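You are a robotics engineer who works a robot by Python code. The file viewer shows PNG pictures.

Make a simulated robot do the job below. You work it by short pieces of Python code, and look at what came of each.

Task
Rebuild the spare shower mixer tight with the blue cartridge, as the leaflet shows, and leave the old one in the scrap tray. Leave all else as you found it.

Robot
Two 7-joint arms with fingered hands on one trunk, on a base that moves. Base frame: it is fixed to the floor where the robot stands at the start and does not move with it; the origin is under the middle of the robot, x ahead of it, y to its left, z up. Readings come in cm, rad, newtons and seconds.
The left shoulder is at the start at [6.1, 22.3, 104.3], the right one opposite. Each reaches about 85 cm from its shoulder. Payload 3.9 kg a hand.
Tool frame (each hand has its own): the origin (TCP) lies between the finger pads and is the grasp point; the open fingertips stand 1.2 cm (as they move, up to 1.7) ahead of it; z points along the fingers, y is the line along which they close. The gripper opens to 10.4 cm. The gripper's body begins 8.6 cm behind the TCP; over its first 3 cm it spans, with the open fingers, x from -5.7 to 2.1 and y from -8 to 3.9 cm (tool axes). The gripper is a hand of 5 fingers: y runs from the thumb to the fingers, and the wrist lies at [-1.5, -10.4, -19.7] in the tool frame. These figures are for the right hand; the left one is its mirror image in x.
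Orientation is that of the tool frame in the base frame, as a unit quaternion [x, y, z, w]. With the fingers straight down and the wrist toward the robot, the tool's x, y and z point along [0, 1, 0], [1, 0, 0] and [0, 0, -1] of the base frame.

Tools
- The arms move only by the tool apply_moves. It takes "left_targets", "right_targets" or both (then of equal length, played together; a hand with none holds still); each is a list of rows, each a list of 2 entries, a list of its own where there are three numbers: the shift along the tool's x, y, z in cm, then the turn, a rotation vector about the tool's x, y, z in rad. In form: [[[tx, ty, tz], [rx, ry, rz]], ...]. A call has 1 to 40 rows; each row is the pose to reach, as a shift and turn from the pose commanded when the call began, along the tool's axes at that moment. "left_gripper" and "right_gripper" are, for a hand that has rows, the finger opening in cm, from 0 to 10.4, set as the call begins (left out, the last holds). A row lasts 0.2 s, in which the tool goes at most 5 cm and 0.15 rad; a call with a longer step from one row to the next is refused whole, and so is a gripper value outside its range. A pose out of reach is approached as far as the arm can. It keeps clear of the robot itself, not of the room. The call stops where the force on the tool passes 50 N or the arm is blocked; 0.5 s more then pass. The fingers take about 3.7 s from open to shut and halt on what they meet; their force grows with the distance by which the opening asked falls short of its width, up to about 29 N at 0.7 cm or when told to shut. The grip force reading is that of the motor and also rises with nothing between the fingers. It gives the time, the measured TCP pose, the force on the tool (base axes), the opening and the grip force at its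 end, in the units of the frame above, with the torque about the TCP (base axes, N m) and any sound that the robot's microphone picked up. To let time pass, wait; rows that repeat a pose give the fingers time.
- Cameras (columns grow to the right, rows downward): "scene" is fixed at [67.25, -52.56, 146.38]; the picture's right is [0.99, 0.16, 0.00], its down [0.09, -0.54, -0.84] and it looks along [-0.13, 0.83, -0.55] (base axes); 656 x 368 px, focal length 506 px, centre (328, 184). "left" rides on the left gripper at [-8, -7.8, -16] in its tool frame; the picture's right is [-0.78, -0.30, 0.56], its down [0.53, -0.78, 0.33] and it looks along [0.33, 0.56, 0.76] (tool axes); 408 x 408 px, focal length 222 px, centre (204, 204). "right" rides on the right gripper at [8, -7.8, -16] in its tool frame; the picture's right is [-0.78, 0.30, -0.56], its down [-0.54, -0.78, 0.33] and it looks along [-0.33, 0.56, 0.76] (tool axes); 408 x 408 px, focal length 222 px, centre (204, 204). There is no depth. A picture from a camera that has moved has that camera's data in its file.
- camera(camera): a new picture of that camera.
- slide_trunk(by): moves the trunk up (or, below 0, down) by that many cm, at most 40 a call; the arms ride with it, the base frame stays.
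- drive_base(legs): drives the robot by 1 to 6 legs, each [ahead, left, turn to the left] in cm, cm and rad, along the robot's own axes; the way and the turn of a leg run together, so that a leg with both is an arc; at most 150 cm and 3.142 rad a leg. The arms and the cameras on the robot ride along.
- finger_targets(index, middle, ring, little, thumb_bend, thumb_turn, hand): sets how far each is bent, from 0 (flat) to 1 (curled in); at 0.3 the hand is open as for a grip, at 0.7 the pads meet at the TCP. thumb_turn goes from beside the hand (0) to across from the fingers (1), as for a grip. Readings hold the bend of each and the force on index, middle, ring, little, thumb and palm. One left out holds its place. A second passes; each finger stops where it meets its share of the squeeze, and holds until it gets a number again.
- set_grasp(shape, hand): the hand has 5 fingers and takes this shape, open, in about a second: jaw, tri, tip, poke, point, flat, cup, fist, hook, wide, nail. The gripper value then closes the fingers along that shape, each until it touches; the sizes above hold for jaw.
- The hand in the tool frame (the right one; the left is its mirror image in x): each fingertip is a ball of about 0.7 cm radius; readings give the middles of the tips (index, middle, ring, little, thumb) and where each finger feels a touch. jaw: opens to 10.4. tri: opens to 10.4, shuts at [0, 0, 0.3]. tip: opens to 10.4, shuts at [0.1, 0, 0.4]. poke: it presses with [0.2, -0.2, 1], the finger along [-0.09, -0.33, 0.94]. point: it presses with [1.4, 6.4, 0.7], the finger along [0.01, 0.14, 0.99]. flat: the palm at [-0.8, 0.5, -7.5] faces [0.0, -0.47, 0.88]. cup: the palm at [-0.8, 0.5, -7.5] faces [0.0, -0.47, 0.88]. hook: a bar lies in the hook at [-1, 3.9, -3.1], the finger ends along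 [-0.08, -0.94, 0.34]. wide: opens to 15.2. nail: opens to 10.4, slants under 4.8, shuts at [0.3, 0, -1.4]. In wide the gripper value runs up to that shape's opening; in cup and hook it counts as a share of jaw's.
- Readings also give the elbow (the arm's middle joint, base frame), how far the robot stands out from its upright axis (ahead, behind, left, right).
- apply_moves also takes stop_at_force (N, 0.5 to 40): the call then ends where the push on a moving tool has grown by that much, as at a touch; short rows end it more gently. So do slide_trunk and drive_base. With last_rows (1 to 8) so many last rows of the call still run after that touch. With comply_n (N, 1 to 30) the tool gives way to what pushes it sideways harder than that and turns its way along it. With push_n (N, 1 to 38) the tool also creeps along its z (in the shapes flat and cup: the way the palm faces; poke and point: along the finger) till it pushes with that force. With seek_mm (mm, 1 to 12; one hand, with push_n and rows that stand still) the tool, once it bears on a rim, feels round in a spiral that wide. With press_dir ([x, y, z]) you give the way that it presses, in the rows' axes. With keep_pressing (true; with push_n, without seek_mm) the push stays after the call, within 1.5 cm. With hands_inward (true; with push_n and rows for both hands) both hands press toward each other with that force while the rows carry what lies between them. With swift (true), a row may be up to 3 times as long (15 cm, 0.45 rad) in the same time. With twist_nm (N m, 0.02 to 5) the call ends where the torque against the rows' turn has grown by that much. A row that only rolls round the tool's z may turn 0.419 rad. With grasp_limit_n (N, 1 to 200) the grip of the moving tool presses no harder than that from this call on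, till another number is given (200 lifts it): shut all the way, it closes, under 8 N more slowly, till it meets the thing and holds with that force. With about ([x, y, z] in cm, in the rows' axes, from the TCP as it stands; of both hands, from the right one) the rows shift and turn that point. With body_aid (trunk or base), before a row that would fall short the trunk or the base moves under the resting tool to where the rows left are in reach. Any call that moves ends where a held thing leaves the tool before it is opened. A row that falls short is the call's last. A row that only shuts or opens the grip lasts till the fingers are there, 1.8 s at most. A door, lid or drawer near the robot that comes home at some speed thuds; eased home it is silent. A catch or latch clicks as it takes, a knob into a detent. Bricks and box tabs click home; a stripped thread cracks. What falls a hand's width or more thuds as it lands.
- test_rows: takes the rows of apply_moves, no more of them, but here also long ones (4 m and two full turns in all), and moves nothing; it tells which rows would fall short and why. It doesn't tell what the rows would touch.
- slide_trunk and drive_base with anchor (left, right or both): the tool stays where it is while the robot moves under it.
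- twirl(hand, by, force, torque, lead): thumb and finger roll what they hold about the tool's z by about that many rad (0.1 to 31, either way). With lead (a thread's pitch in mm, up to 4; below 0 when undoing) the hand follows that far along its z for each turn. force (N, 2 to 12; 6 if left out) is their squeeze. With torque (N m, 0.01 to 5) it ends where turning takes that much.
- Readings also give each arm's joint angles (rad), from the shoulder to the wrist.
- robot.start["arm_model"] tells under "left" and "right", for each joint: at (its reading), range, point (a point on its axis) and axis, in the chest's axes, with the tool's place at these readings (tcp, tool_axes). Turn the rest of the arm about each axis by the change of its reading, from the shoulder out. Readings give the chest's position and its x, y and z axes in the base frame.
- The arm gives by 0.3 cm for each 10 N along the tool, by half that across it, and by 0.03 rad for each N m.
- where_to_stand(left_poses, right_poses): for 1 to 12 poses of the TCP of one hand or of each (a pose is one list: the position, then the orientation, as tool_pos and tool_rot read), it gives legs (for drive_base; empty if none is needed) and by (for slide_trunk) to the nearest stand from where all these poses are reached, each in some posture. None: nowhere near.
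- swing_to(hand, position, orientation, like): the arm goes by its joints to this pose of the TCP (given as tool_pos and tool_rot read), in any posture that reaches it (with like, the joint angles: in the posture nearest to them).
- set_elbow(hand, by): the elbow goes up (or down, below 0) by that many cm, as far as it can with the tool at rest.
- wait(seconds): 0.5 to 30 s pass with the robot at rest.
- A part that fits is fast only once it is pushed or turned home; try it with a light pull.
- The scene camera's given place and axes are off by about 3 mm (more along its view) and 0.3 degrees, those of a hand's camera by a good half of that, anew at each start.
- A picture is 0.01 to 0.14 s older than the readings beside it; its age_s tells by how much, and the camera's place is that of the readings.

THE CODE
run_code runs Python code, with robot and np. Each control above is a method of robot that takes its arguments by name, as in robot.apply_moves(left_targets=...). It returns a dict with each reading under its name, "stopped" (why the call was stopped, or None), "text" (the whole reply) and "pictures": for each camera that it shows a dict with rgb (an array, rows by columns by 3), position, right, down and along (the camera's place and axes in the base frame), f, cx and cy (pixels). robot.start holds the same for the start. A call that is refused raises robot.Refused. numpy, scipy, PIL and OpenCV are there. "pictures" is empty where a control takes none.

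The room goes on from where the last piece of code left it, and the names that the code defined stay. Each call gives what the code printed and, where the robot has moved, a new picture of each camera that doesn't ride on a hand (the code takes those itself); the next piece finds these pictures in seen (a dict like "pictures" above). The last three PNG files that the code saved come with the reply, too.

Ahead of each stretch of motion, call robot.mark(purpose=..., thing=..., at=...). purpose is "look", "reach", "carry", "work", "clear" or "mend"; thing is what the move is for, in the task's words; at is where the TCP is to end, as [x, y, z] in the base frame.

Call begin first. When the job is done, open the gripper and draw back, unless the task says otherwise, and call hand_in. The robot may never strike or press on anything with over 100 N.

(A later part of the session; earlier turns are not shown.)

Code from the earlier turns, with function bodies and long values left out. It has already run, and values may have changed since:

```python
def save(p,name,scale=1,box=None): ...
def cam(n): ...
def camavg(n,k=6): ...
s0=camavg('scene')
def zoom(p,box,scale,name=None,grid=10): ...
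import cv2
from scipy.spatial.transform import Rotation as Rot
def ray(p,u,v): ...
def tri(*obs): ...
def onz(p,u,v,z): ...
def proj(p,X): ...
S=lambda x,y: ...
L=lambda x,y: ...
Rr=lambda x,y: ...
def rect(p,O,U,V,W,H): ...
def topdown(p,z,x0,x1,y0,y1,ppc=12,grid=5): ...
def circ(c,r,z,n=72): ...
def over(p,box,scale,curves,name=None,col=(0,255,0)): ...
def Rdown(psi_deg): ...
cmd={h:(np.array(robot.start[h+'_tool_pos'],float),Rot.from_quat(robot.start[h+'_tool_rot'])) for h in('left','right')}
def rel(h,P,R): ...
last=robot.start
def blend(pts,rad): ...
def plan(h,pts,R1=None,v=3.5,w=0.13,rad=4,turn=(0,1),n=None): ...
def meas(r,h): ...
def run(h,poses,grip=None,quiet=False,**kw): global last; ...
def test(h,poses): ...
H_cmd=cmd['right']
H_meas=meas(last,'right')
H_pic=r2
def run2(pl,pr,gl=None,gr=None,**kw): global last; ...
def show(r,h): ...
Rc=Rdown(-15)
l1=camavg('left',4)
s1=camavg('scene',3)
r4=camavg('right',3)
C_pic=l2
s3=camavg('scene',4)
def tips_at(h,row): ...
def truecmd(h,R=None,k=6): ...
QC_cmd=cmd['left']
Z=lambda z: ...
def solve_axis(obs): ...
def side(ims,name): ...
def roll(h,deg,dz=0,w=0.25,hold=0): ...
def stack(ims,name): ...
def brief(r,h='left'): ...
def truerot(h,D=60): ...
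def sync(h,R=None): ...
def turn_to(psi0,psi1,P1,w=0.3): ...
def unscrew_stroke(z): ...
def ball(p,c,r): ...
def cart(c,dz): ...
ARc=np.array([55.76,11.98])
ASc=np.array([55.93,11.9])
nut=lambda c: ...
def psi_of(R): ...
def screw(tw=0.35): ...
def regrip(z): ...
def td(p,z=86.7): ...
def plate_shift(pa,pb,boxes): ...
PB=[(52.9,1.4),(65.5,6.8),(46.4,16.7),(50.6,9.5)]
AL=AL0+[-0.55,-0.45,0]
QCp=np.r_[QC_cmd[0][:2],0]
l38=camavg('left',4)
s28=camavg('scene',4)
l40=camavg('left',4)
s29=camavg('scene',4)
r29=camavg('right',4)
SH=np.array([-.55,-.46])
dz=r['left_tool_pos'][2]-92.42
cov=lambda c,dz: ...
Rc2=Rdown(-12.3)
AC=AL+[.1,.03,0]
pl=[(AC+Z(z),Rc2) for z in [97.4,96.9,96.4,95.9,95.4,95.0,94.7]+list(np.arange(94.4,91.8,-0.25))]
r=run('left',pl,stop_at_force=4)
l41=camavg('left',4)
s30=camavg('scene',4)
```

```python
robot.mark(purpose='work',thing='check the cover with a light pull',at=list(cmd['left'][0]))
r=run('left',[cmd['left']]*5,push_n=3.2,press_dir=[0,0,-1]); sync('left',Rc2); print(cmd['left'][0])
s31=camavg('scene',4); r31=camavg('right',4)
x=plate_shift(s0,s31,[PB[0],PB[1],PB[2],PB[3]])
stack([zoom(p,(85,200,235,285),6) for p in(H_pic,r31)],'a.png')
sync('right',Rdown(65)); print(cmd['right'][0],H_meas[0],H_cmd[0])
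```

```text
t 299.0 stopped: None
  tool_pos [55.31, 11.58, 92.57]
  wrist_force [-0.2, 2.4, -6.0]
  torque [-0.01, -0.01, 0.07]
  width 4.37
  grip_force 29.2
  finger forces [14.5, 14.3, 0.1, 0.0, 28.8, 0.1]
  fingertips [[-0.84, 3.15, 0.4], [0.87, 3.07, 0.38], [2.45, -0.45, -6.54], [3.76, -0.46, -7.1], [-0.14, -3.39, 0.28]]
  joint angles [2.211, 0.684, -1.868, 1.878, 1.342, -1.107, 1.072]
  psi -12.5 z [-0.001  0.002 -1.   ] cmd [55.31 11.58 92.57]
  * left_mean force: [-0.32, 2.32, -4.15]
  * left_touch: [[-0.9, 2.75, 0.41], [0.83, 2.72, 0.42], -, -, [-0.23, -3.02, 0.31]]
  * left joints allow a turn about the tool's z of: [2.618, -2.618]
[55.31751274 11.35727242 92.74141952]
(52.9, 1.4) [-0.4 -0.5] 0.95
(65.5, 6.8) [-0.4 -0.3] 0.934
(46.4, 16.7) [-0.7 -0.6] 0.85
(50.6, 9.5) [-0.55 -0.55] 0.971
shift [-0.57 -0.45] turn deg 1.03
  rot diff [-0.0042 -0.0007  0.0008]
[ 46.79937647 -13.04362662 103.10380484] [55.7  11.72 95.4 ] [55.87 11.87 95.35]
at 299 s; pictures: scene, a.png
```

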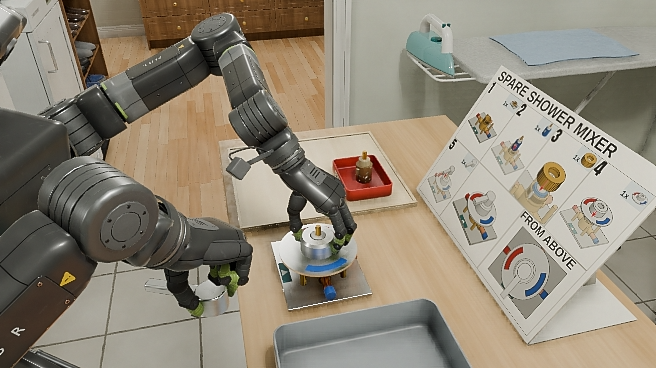

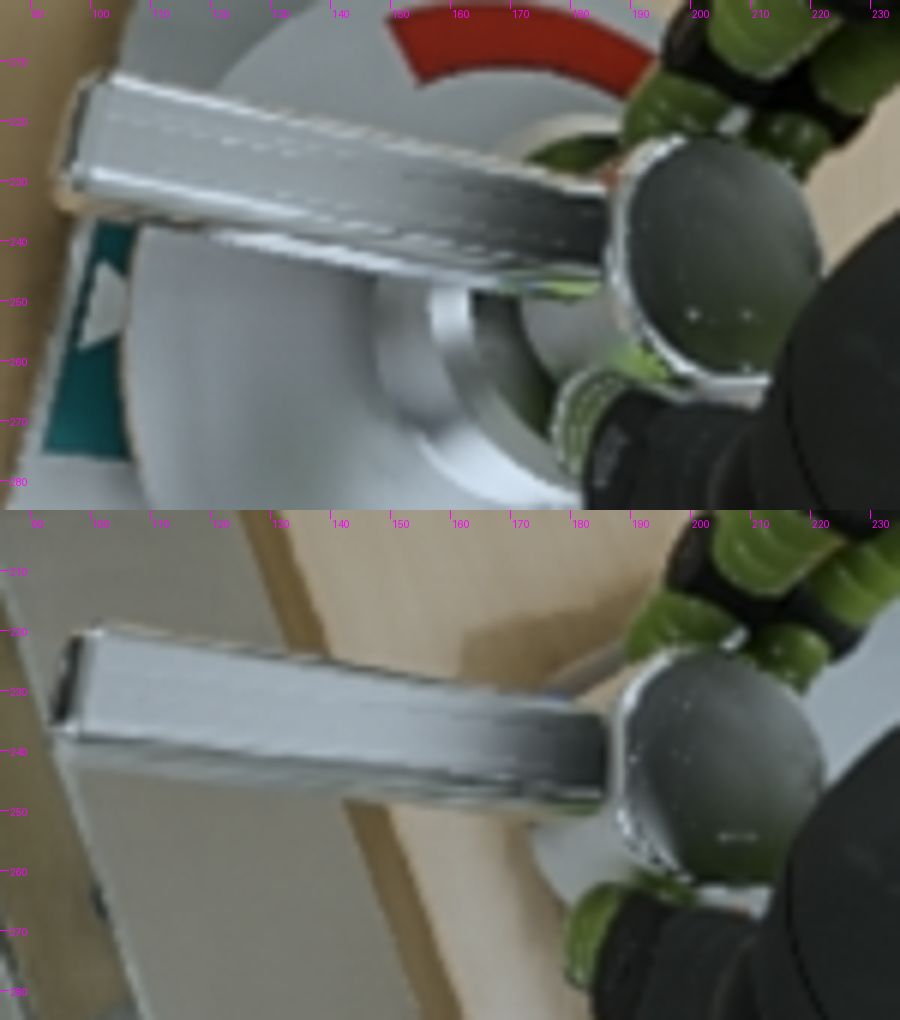

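```python
LP=np.array([45,32,101.])
robot.mark(purpose='clear',thing='cover of the mixer',at=list(LP))
p0=cmd['left'][0]
r=run('left',[(np.r_[p0[:2]+[0,.1],92.6],Rc2)],grip=7.6,quiet=True); brief(r)
if r['left_width']<6.2: r=run('left',[cmd['left']],grip=7.6,quiet=True); brief(r)
AR=np.array([55.2,11.32,0]); Rh2=Rdown(92.3)
pl=plan('left',[np.r_[p0[:2],101.5],LP],Rdown(-25),rad=4)
pr=[cmd['right']]*4+plan('right',[AR+Z(103),AR+Z(97.8)],Rh2,rad=3.5,turn=(0,.85),v=3.2)
run2(pl,pr,dry=True)
robot.mark(purpose='carry',thing='lever handle, onto the cartridge stem',at=list(AR+Z(95.4)))
r=run2(pl,pr)
l42=camavg('left',4); s32=camavg('scene',4); r32=camavg('right',4)
stack([zoom(p,(75,200,235,290),6) for p in(H_pic,r32)],'a.png')
uv=proj(l42,AR+Z(95)).astype(int); bx=(uv[0]-45,uv[1]-40,uv[0]+45,uv[1]+40); print(bx)
dz=r['right_tool_pos'][2]-95.45
kn=lambda c:[circ(c,1.8,96.4+dz),circ(c,1.8,93.9+dz),circ(c,1.25,93.5),circ(c,.48,95.3)]
over(l42,bx,10,kn(ASc+SH),'b.png'); over(s32,(285,195,350,265),10,kn(ASc+SH),'c.png')
```

```text
t 300.5 None pos [55.32, 11.56, 92.56] cmd [55.32 11.46 92.6 ] psi -12.5 F [0.1, 0.4, 0.2] T [0.0, 0.0, 0.0] w 7.68 g 0.0 []
17 rows every row is in reach
left fingertips at the last pose, as now bent (base frame): [[48.7, 29.3, 100.6], [49.4, 30.9, 100.6], [45.4, 34.6, 106.6], [45.8, 35.6, 107.4], [40.7, 34.0, 100.7]]
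right fingertips at the last pose, as now bent (base frame): [[54.3, 13.3, 97.4], [56.0, 13.5, 97.4], [57.7, 11.0, 104.4], [58.9, 10.9, 104.9], [55.3, 9.0, 97.5]]
t 305.1 stopped: None
  tool_pos [45.08, 31.86, 100.94]
  wrist_force [0.4, 0.6, -0.9]
  torque [-0.01, -0.01, 0.05]
  width 7.69
  grip_force 0.0
  finger forces [0.0, 0.1, 0.0, 0.0, 0.1, 0.1]
  fingertips [[-0.86, 4.47, 0.36], [0.93, 4.45, 0.42], [2.51, -0.67, -5.55], [3.71, -0.79, -6.2], [-0.07, -4.62, 0.3]]
  joint angles [2.416, 1.36, -1.723, 2.004, 1.751, -1.328, 0.257]
  psi -24.7 z [ 0.001 -0.002 -1.   ] cmd [ 45.  32. 101.]
  * left joints allow a turn about the tool's z of: [2.443, -2.967]
  * right joints allow a turn about the tool's z of: [2.269, -0.524]
t 305.1 stopped: None
  tool_pos [55.16, 11.03, 97.74]
  wrist_force [-0.6, 0.0, -1.1]
  torque [0.01, -0.05, 0.01]
  width 2.46
  grip_force 28.8
  finger forces [14.2, 17.0, 0.1, 0.1, 28.3, 0.0]
  fingertips [[0.89, 2.14, 0.44], [-0.84, 2.12, 0.32], [-2.5, -0.49, -6.57], [-3.68, -0.54, -7.1], [0.11, -2.26, 0.3]]
  joint angles [1.906, 0.054, -1.33, 0.997, 1.951, -1.335, -0.641]
  psi 92.4 z [-0.002  0.004 -1.   ] cmd [55.2  11.32 97.8 ]
  * right_touch: [[0.71, 1.6, 0.41], [-0.86, 1.69, 0.41], -, -, [0.0, -1.91, 0.25]]
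  * left joints allow a turn about the tool's z of: [2.443, -2.967]
  * right joints allow a turn about the tool's z of: [2.269, -0.524]
(np.int64(232), np.int64(41), np.int64(322), np.int64(121))
at 305 s; pictures: scene, a.png, b.png, c.png
```

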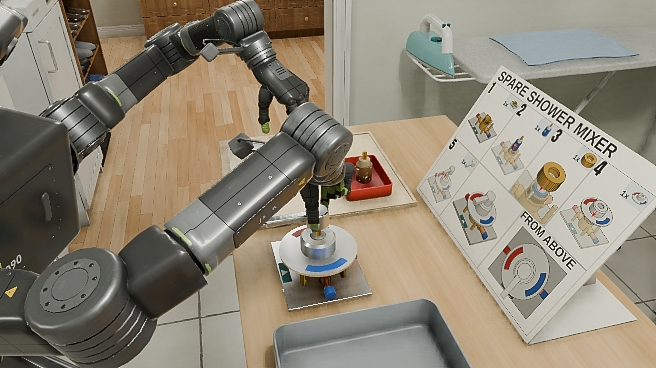

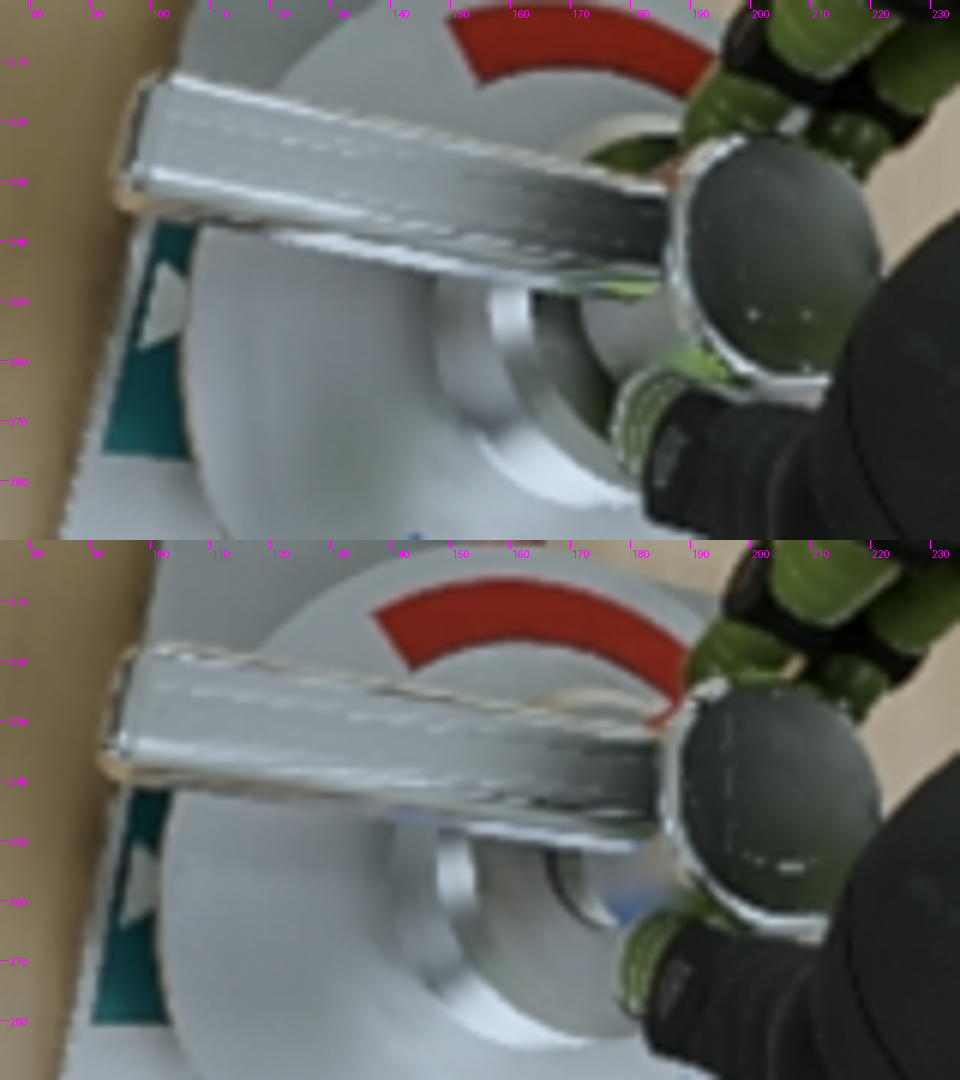

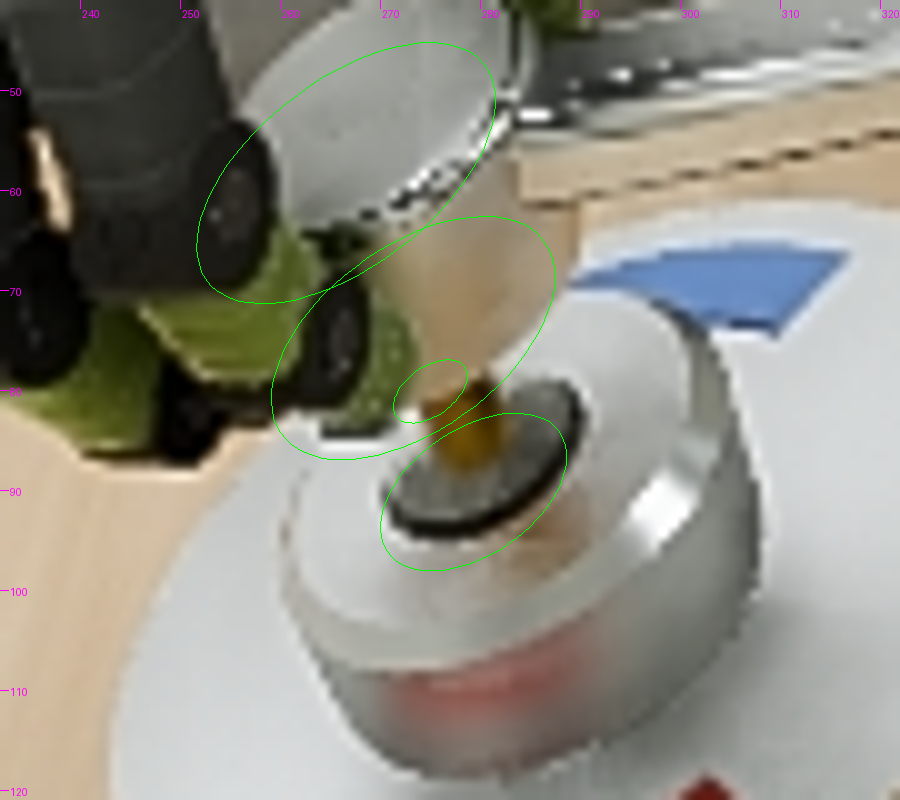

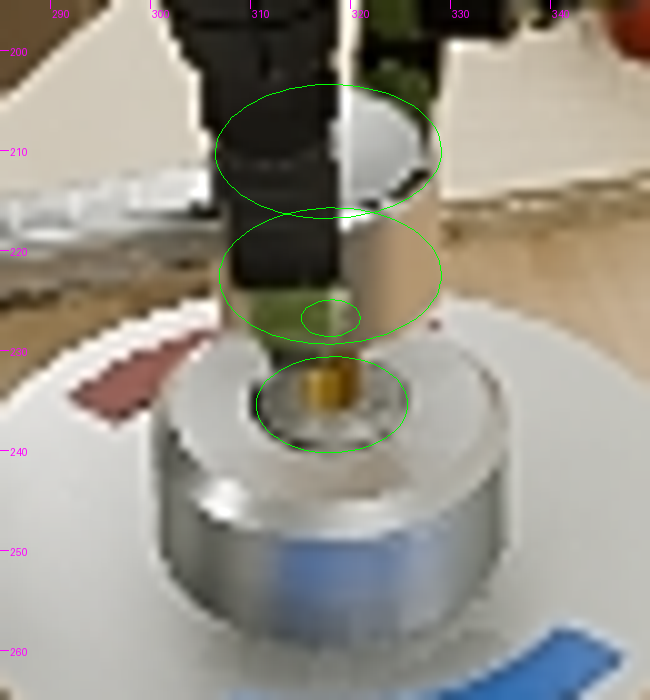

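```python
print(truecmd('right'),cmd['right'][0])
def tdg(p,z): return cv2.cvtColor(np.array(topdown(p,z,43,69,-2,25,ppc=20,grid=0)),cv2.COLOR_RGB2GRAY)
x=plate_shift(H_pic,r32,[PB[0],PB[1],PB[2]])
print('axis now (measured frame)',H_meas[0][:2]+x[:2],'tcp',last['right_tool_pos'])
side([topdown(p,96.3+d,44,62,2,19,ppc=35,grid=2) for p,d in((H_pic,0),(r32,last['right_tool_pos'][2]-95.4))],'a.png')
side([topdown(p,90.98,46,64,2,20,ppc=35,grid=2) for p in(H_pic,r32)],'b.png')
```

```text
[55.19089741 11.29078681 97.7370695 ] [55.2  11.32 97.8 ]
(52.9, 1.4) [-0.5  -0.55] 0.979
(65.5, 6.8) [-0.45 -0.35] 0.913
(46.4, 16.7) [-0.75 -0.55] 0.698
shift [-0.62 -0.47] turn deg 0.8
axis now (measured frame) [55.08337648 11.25049731] tcp [55.16, 11.03, 97.74]
at 305 s; pictures: scene, a.png, b.png
```

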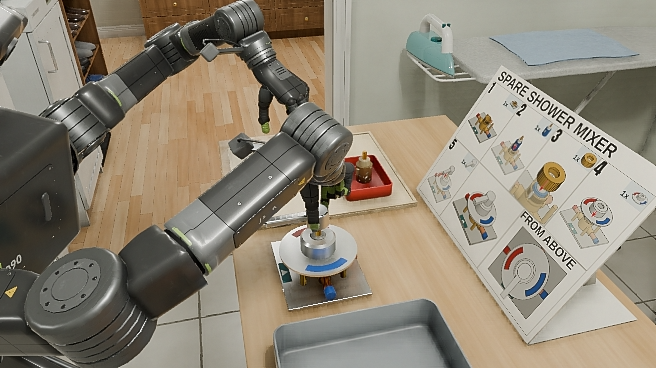

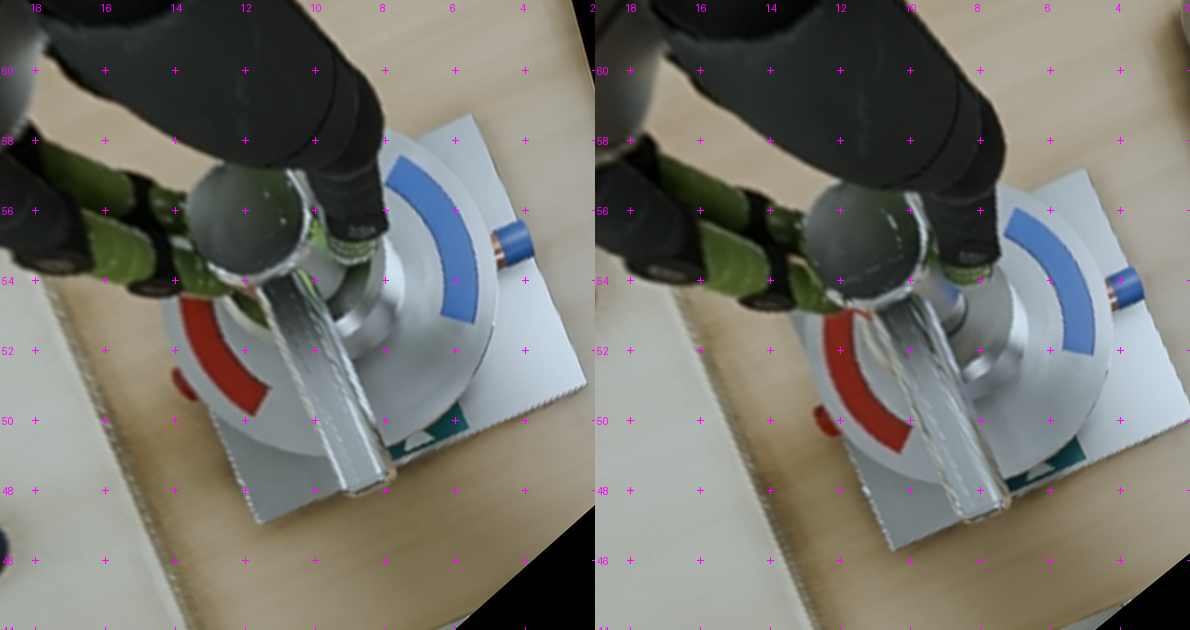

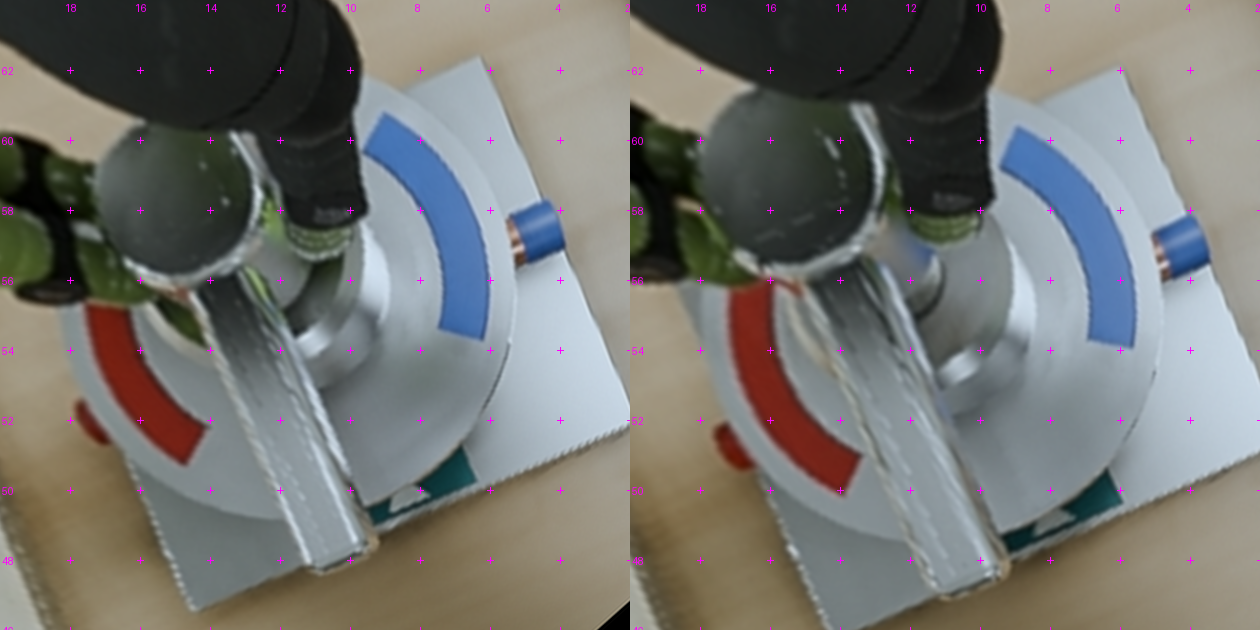

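```python
def blue_angle(p):
    im=np.array(topdown(p,90.98,46,66,1,21,ppc=30,grid=0)).astype(float)
    m=((im[...,2]-im[...,0])>45).astype(np.uint8)
    n,lab,st,ce=cv2.connectedComponentsWithStats(m); k=1+st[1:,4].argmax()
    v,u=np.nonzero(lab==k); P=np.c_[66-(v+.5)/30,21-(u+.5)/30]
    w,V=np.linalg.eigh(np.cov(P.T)); d=V[:,1]*np.sign(V[0,1])
    return round(float(np.degrees(np.arctan2(d[1],d[0]))),1),P.mean(0).round(2),round(len(P)/900,1)
for n,p in dict(s0=s0,s1=s1,H=H_pic,C=C_pic,l1=l1,l41=l41,s30=s30,s31=s31,s32=s32,r32=r32).items(): print(n,blue_angle(p))
```

```text
s0 (23.6, array([57.81,  7.37]), 9.7)
s1 (23.6, array([57.81,  7.37]), 9.7)
H (23.5, array([57.64,  7.42]), 9.6)
C (24.1, array([57.87,  7.34]), 9.3)
l1 (24.0, array([57.94,  7.48]), 8.9)
l41 (27.9, array([57.63,  7.06]), 9.2)
s30 (27.4, array([57.55,  7.04]), 10.3)
s31 (27.3, array([57.55,  7.04]), 10.3)
s32 (27.2, array([57.53,  7.02]), 9.8)
r32 (27.5, array([57.35,  7.1 ]), 9.6)
at 305 s; pictures: none, as the robot has not moved
```

```python
cmd['right']=(truecmd('right'),cmd['right'][1]); Rh2=Rdown(93.6)
AH=np.array([55.23,11.46,0])
r=run('right',[(AH+Z(97.45),Rh2),(AH+Z(97.15),Rh2)],quiet=True); brief(r,'right')
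e=np.array([55.2,11.25])-np.array(r['right_tool_pos'][:2]); print('err',e)
if np.linalg.norm(e)>0.1: AH[:2]+=e*0.8
pl=[(AH+Z(z),Rh2) for z in np.arange(97.0,94.7,-0.2)]
r=run('right',pl,stop_at_force=5)
if r['stopped']: sync('right',Rh2)
l43=camavg('left',4); s33=camavg('scene',4); r33=camavg('right',4)
stack([zoom(p,(75,200,235,290),6) for p in(H_pic,r33)],'a.png'); zoom(l43,bx,10,'b.png')
dz=0
side([over(s0,(289,200,354,270),9,kn(ASc)[:2]),over(s33,(285,201,350,271),9,kn(ASc+SH)[:2])],'c.png'); print(cmd['right'][0])
```

```text
t 305.9 None pos [55.15, 11.42, 97.29] cmd [55.23 11.46 97.15] psi 93.4 F [0.3, -1.0, -0.9] T [-0.01, -0.03, 0.02] w 2.46 g 29.4 []
err [ 0.05 -0.17]
t 308.8 stopped: stopped in row 12 (right hand): the force on the tool changed by as much as was asked; the commanded pose now lies on the row's line, as far along as the tool got
  tool_pos [55.14, 11.25, 95.52]
  wrist_force [-2.7, 1.5, 0.9]
  torque [0.04, 0.0, 0.03]
  width 2.46
  grip_force 29.0
  finger forces [15.2, 13.9, 0.0, 0.1, 26.8, 0.1]
  fingertips [[0.9, 2.13, 0.43], [-0.95, 2.24, 0.43], [-2.5, -0.49, -6.57], [-3.68, -0.54, -7.1], [0.09, -2.35, 0.31]]
  joint angles [1.861, 0.056, -1.332, 1.012, 1.93, -1.316, -0.665]
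  psi 93.6 z [-0.006  0.002 -1.   ] cmd [55.14 11.25 95.52]
  * right_touch: [[0.7, 1.66, 0.41], [-0.89, 1.67, 0.46], -, -, [0.03, -1.77, 0.26]]
  * right joints allow a turn about the tool's z of: [2.443, -0.524]
  * heard: snap
  * stopped in row 12 (right hand): the force on the tool changed by as much as was asked; the commanded pose now lies on the row's line, as far along as the tool got
[55.26450935 11.32968885 95.44864312]
at 309 s; pictures: scene, a.png, b.png, c.png
```

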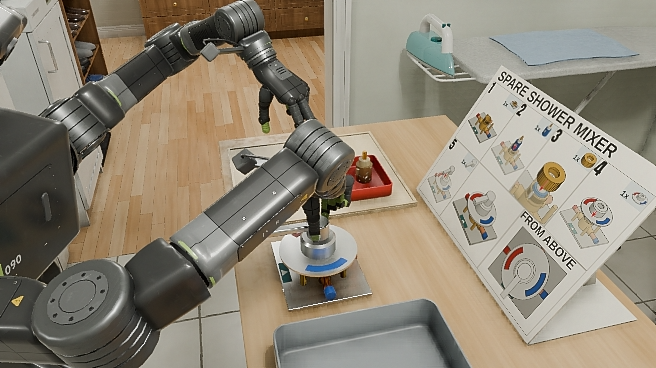

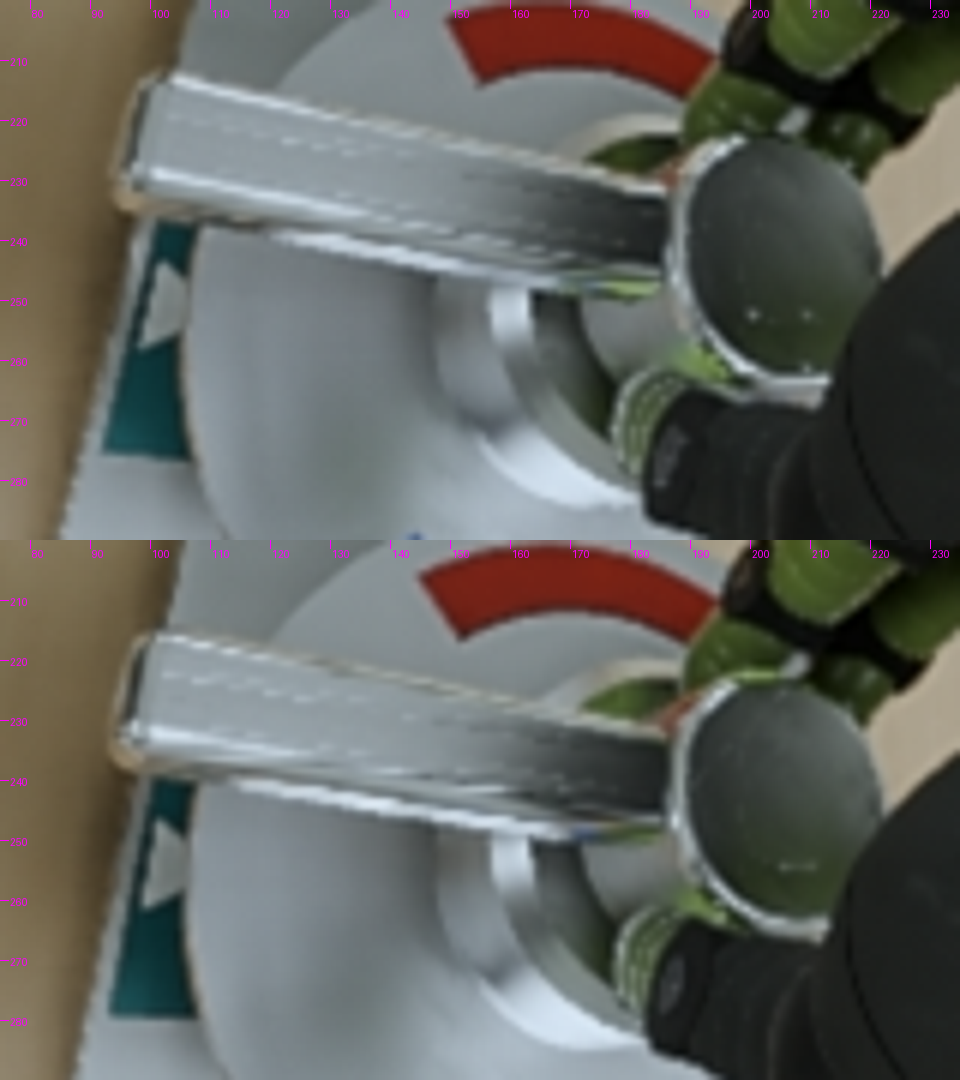

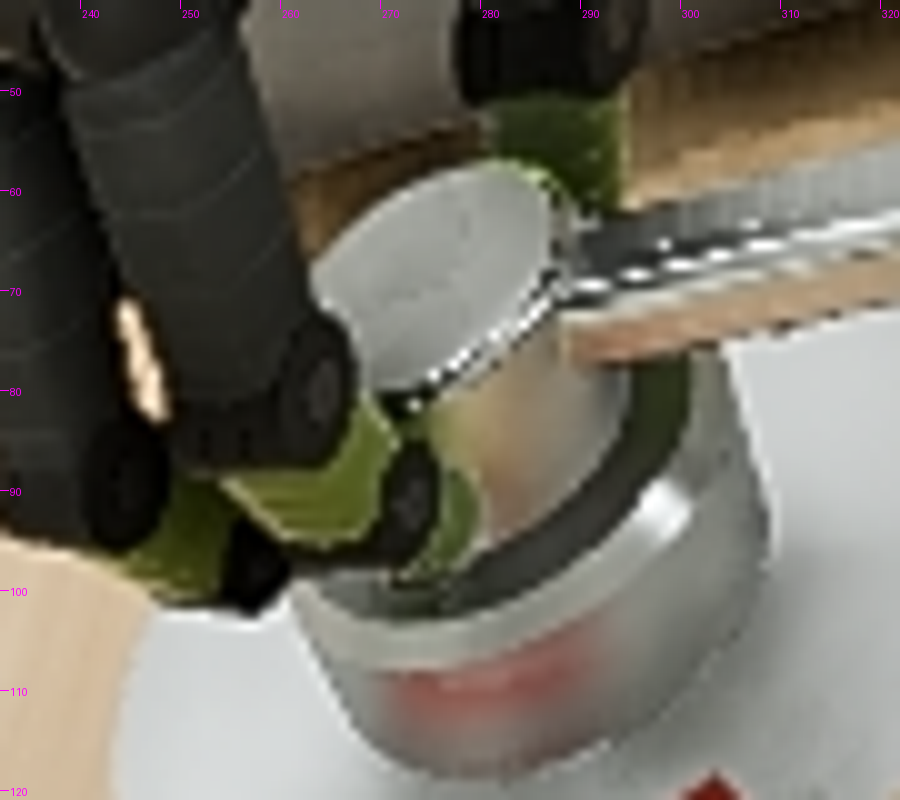

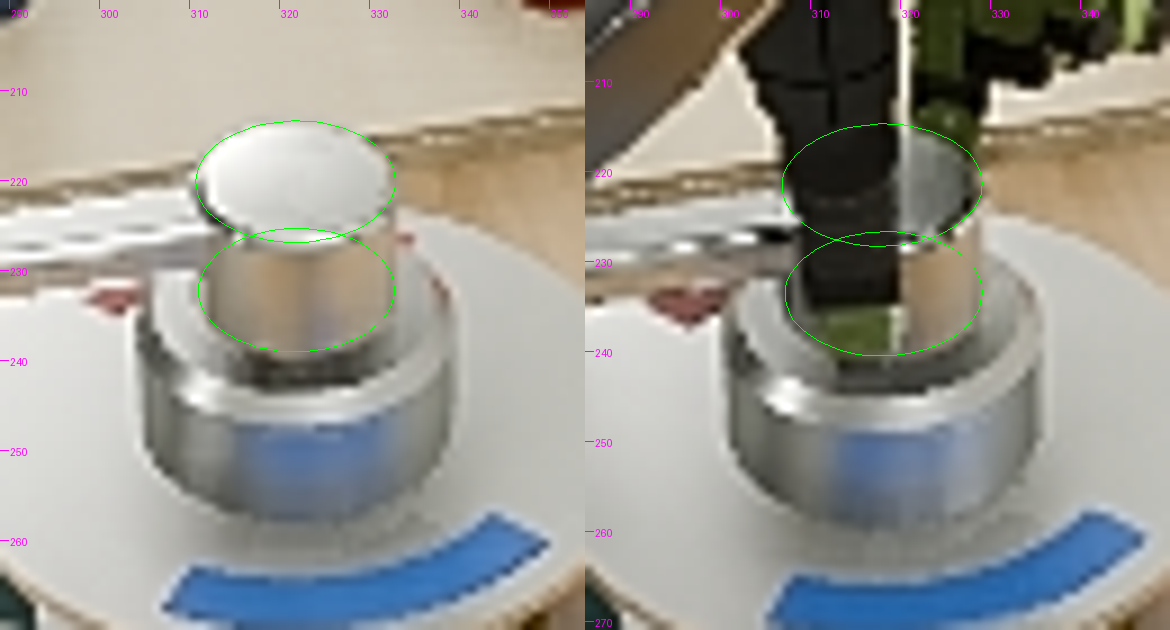

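```python
robot.mark(purpose='work',thing='check the lever handle with a light pull',at=list(cmd['right'][0]))
z0=last['right_tool_pos'][2]
r=run('right',[cmd['right']]*5,push_n=3.2,press_dir=[0,0,-1]); sync('right',Rh2)
ok=('heard' not in r['text']) and r['right_tool_pos'][2]<z0+0.25 and r['right_mean force'][2]<-1.6
print('holds',ok)
if ok:
    RP=np.array([44,-9,110.])
    robot.mark(purpose='clear',thing='lever handle',at=list(RP))
    p0=np.r_[cmd['right'][0][:2]+[-.07,0],95.5]
    r=run('right',[(p0,Rh2)],grip=6.5,quiet=True); brief(r,'right')
    if r['right_width']<4.3: r=run('right',[cmd['right']],grip=6.5,quiet=True); brief(r,'right')
    r=run('right',plan('right',[p0+Z(8),RP],Rdown(65),rad=4,turn=(.2,1)),grip=9,quiet=True); brief(r,'right')
l44=camavg('left',4); s34=camavg('scene',4); r34=camavg('right',4)
side([zoom(s0,(255,140,405,320),4),zoom(s34,(255,140,405,320),4)],'a.png'); save(l44,'b.png',2); save(r34,'c.png',2)
```

```text
t 309.9 stopped: None
  tool_pos [55.14, 11.25, 95.57]
  wrist_force [-2.7, 0.9, -5.9]
  torque [0.07, 0.02, 0.02]
  width 2.46
  grip_force 29.3
  finger forces [15.1, 13.4, 0.0, 0.0, 25.8, 0.1]
  fingertips [[0.9, 2.13, 0.43], [-0.95, 2.24, 0.43], [-2.5, -0.49, -6.57], [-3.68, -0.54, -7.1], [0.09, -2.35, 0.31]]
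  joint angles [1.862, 0.056, -1.332, 1.018, 1.925, -1.318, -0.661]
  psi 93.6 z [-0.002 -0.    -1.   ] cmd [55.14 11.25 95.57]
  * right_mean force: [-2.24, 0.91, -4.34]
  * right_touch: [[0.71, 1.66, 0.35], [-0.88, 1.72, 0.4], -, -, [0.06, -1.81, 0.37]]
  * right joints allow a turn about the tool's z of: [2.443, -0.524]
holds True
t 310.6 None pos [55.18, 11.29, 95.58] cmd [55.16 11.36 95.5 ] psi 93.3 F [-1.0, 1.1, -0.9] T [0.0, -0.01, -0.01] w 3.23 g 0.0 []
t 311.4 None pos [55.14, 11.25, 95.57] cmd [55.16 11.36 95.5 ] psi 93.4 F [-0.21, 0.09, -0.03] T [0.01, -0.03, 0.0] w 6.47 g 0.0 ['heard: pop']
t 314.2 None pos [44.03, -9.06, 110.11] cmd [ 44.  -9. 110.] psi 65.2 F [-0.1, 0.6, 0.7] T [-0.04, -0.01, 0.02] w 8.98 g 0.0 []
at 314 s; pictures: scene, a.png, b.png, c.png
```

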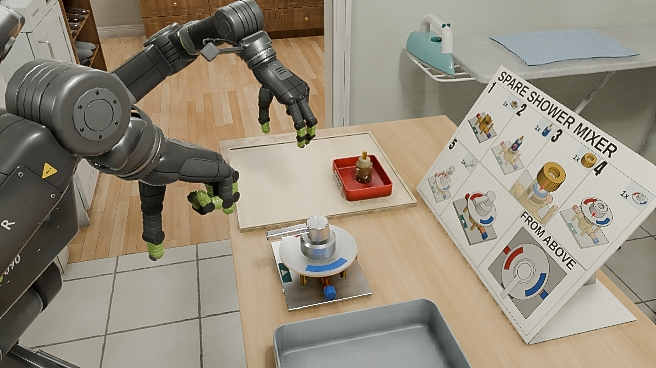

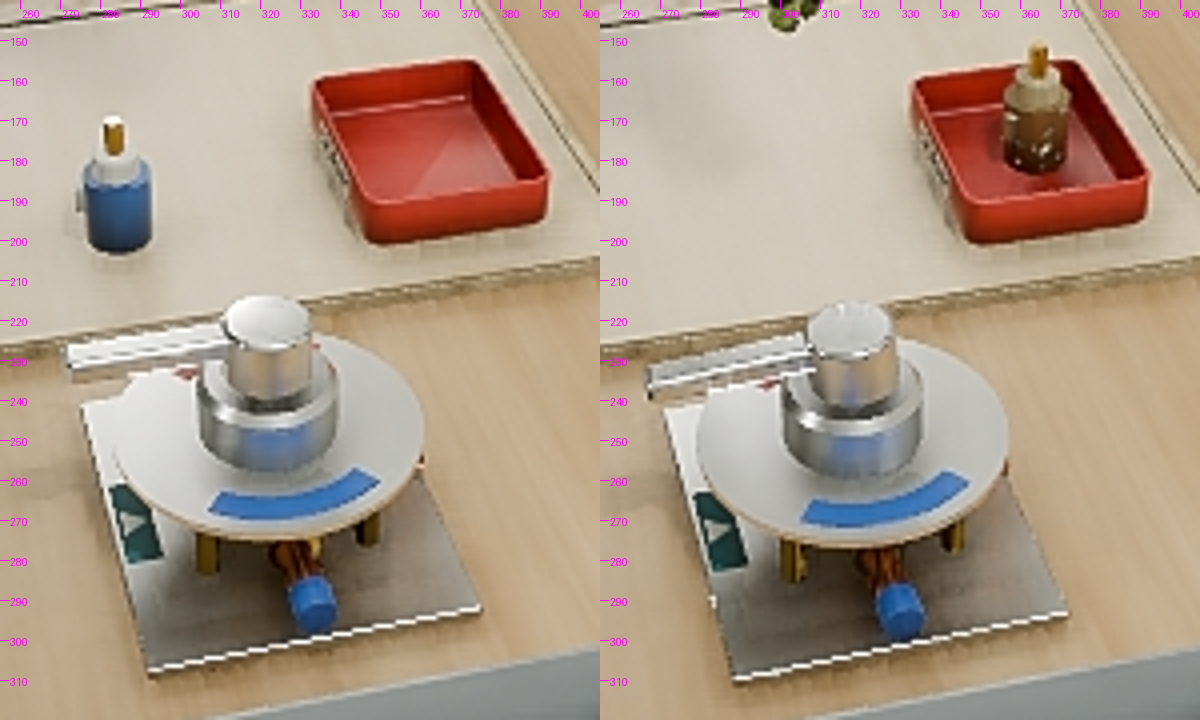

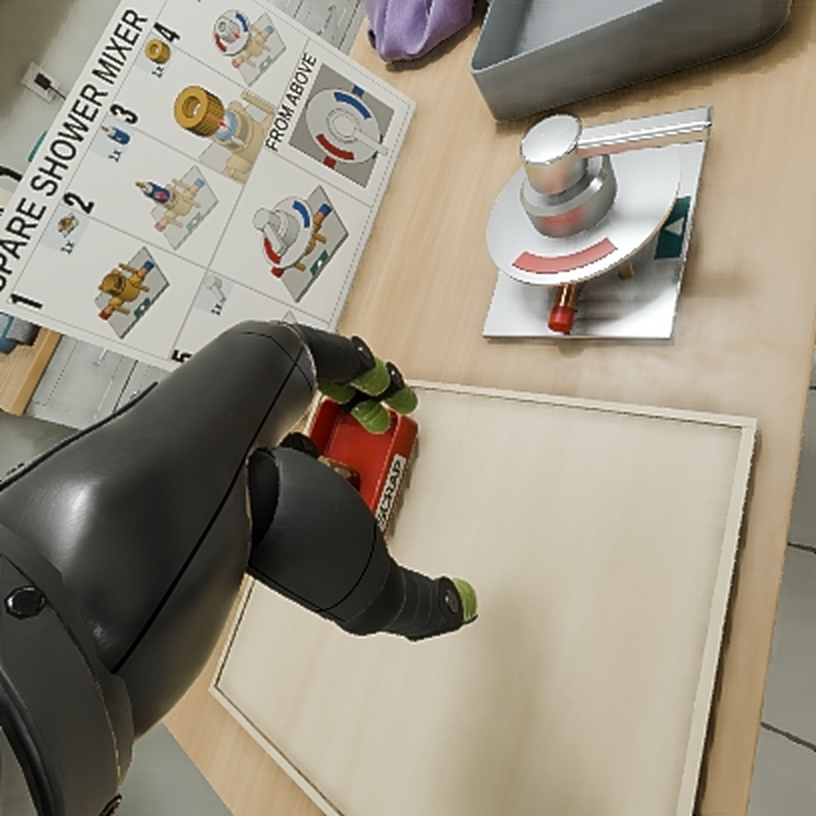

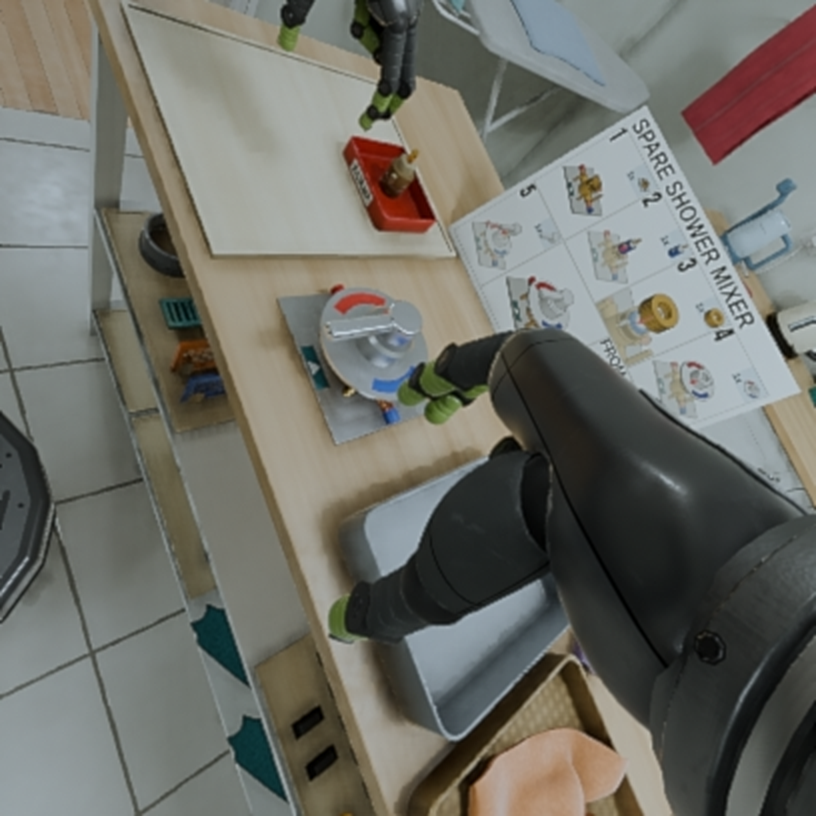

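```python
bb=(235,40,365,175)
side([zoom(l43,bb,5),zoom(l44,bb,5)],'a.png')
g=lambda p:cv2.cvtColor(p['rgb'],cv2.COLOR_RGB2GRAY)
zoom({'rgb':np.dstack([g(l43),g(l44),g(l44)])},bb,8,'b.png')
side([over(s0,(265,205,365,280),7,kn(ASc)[:2]+cov(ASc,0)[1:]),over(s34,(261,206,361,281),7,kn(ASc+SH)[:2]+cov(ASc+SH,0)[1:])],'c.png')
for n,p in dict(s32=s32,s33=s33,s34=s34).items(): print(n,blue_angle(p))
x=plate_shift(s0,s34,PB)
print('lever end',tri((s34,255+(648-600)/4,140+381/4),(l44,710/2,118/2),(r34,327/2,326/2)),'knob',tri((s34,255+(850-600)/4,140+328/4),(l44,551/2,138/2),(r34,406/2,317/2)))
```

```text
s32 (27.2, array([57.53,  7.02]), 9.8)
s33 (27.3, array([57.53,  7.01]), 9.8)
s34 (27.2, array([57.52,  7.02]), 9.8)
(52.9, 1.4) [-0.4 -0.5] 0.949
(65.5, 6.8) [-0.4 -0.3] 0.934
(46.4, 16.7) [-0.6 -0.7] 0.743
(50.6, 9.5) [-0.55 -0.55] 0.971
shift [-0.55 -0.48] turn deg 1.01
lever end (array([47.55,  8.1 , 95.39]), [0.2, 0.2, 0.29]) knob (array([55.26, 11.07, 96.49]), [0.12, 0.13, 0.22])
at 314 s; pictures: a.png, b.png, c.png
```

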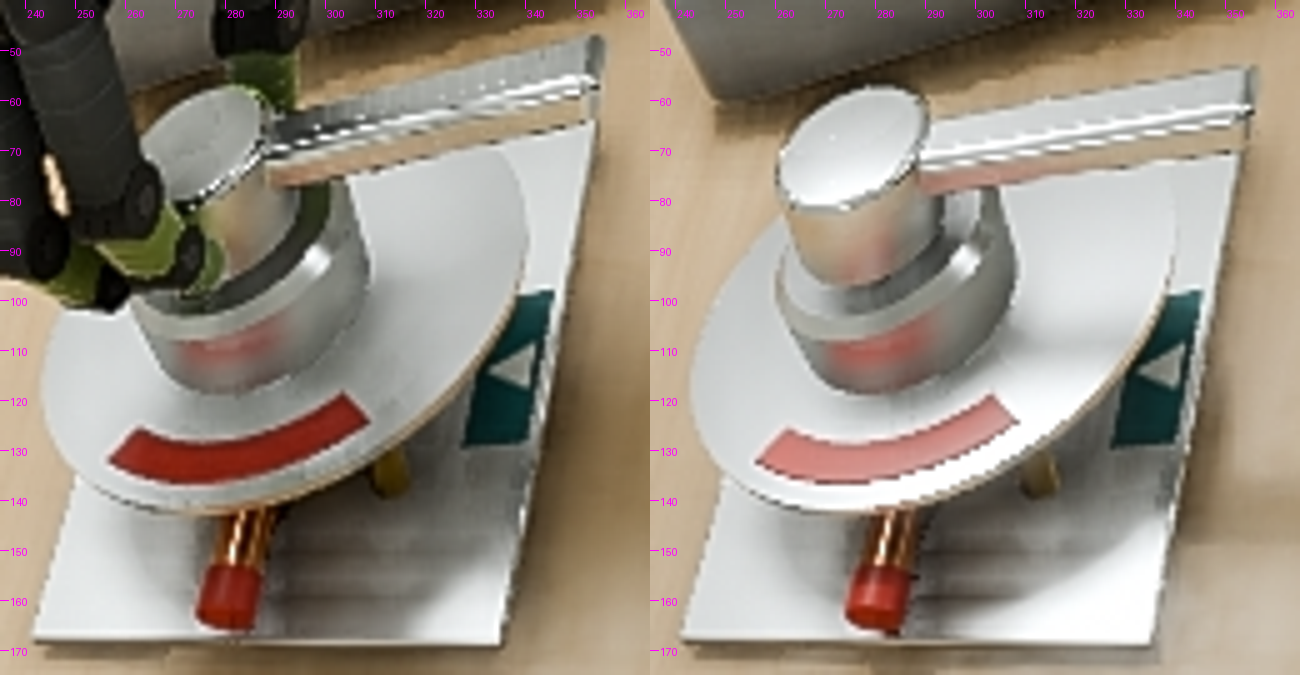

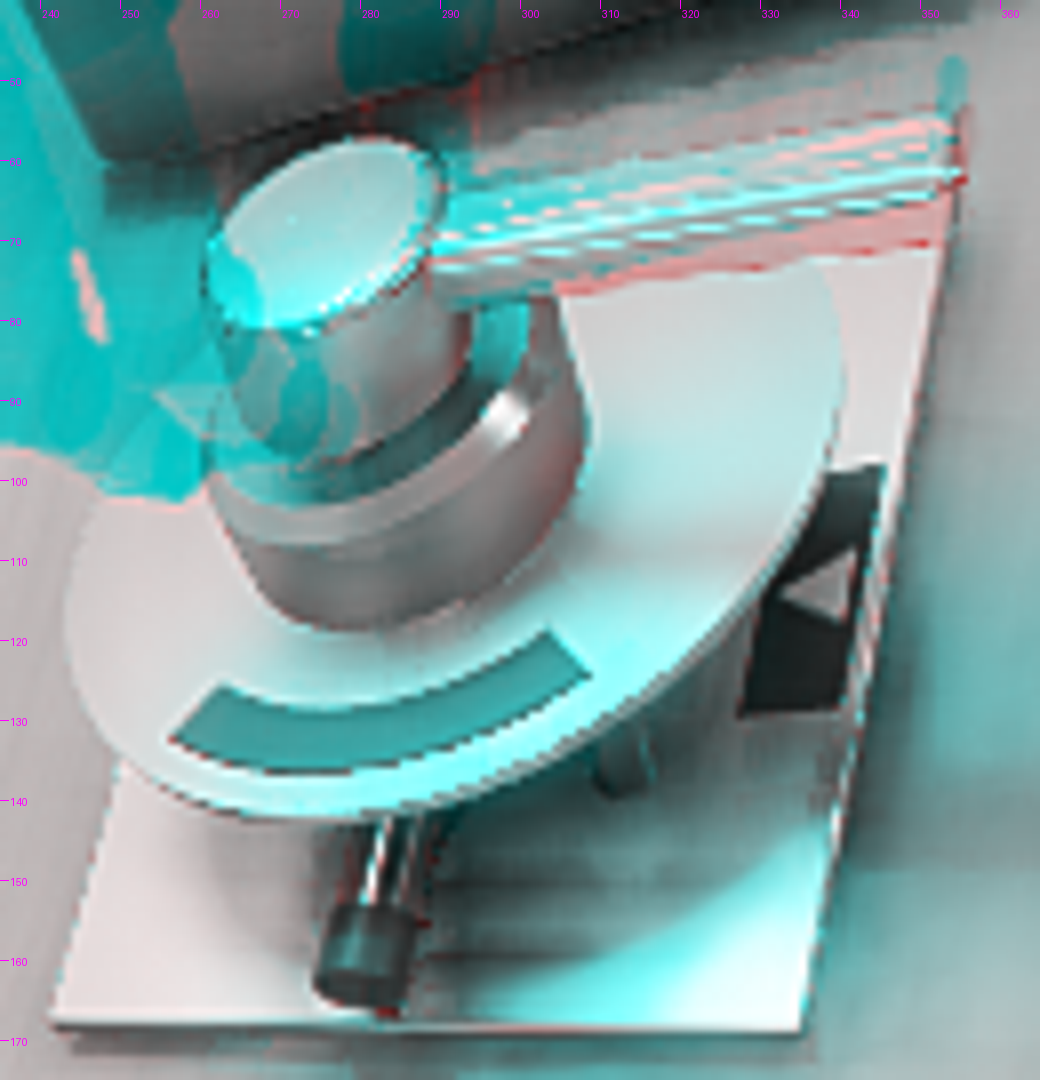

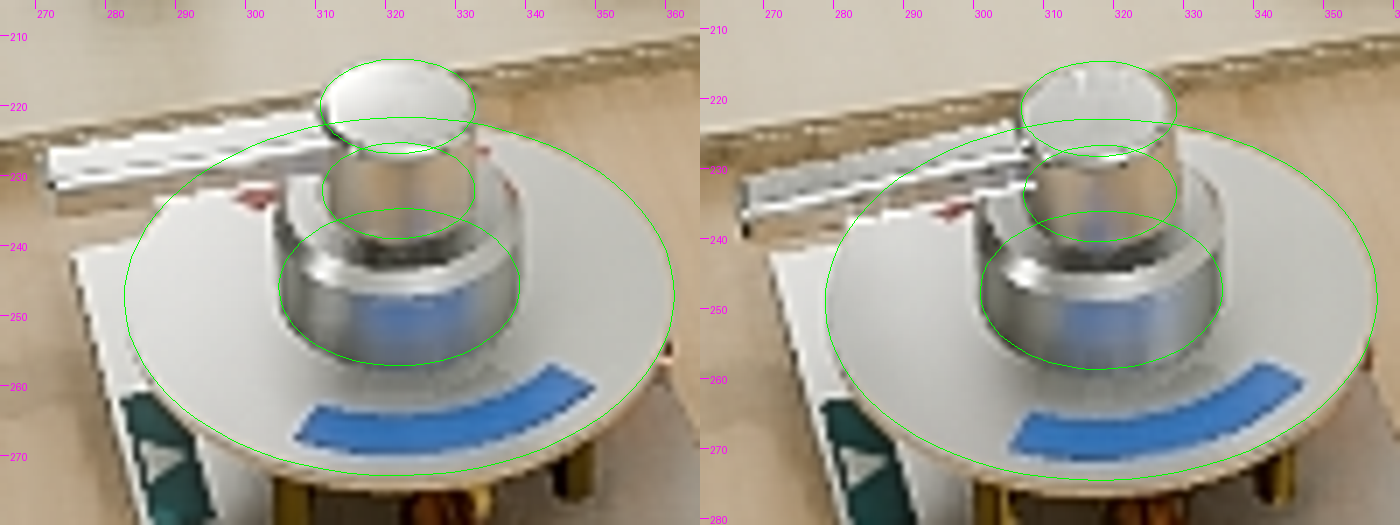

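```python
Rt=Rot.from_rotvec(np.array([0.415,-0.91,0])*0.08)*Rdown(96)
GH=np.array([55.17,11.3,0])
robot.mark(purpose='mend',thing='lever handle that came unlatched',at=list(GH+Z(95.4)))
pl=plan('right',[GH+Z(105),GH+Z(99.5)],Rt,rad=5,turn=(0,.9)); test('right',pl+[(GH+Z(95.4),Rt)])
r=run('right',pl,grip=5.4,quiet=True); brief(r,'right')
r=run('right',plan('right',[GH+Z(95.35)],v=1.4),grip=5.0,quiet=True); brief(r,'right')
r35=camavg('right',4)
stack([zoom(p,(75,200,235,290),6) for p in(H_pic,r35)],'a.png')
```

```text
12 rows: every row is in reach
right fingertips at the last pose, as now bent (base frame): [[53.7, 16.4, 95.1], [55.4, 16.5, 95.2], [57.3, 10.7, 101.0], [58.4, 10.7, 101.8], [55.7, 6.0, 95.0]]
t 316.9 None pos [55.17, 11.34, 99.52] cmd [55.17 11.3  99.5 ] psi 96.1 F [0.1, -0.3, -0.2] T [-0.01, 0.0, -0.02] w 5.35 g 0.1 []
t 318.1 None pos [55.24, 11.28, 95.3] cmd [55.17 11.3  95.35] psi 95.9 F [-0.2, -0.5, -0.6] T [0.0, -0.01, 0.0] w 4.91 g 0.0 []
at 318 s; pictures: scene, a.png
```

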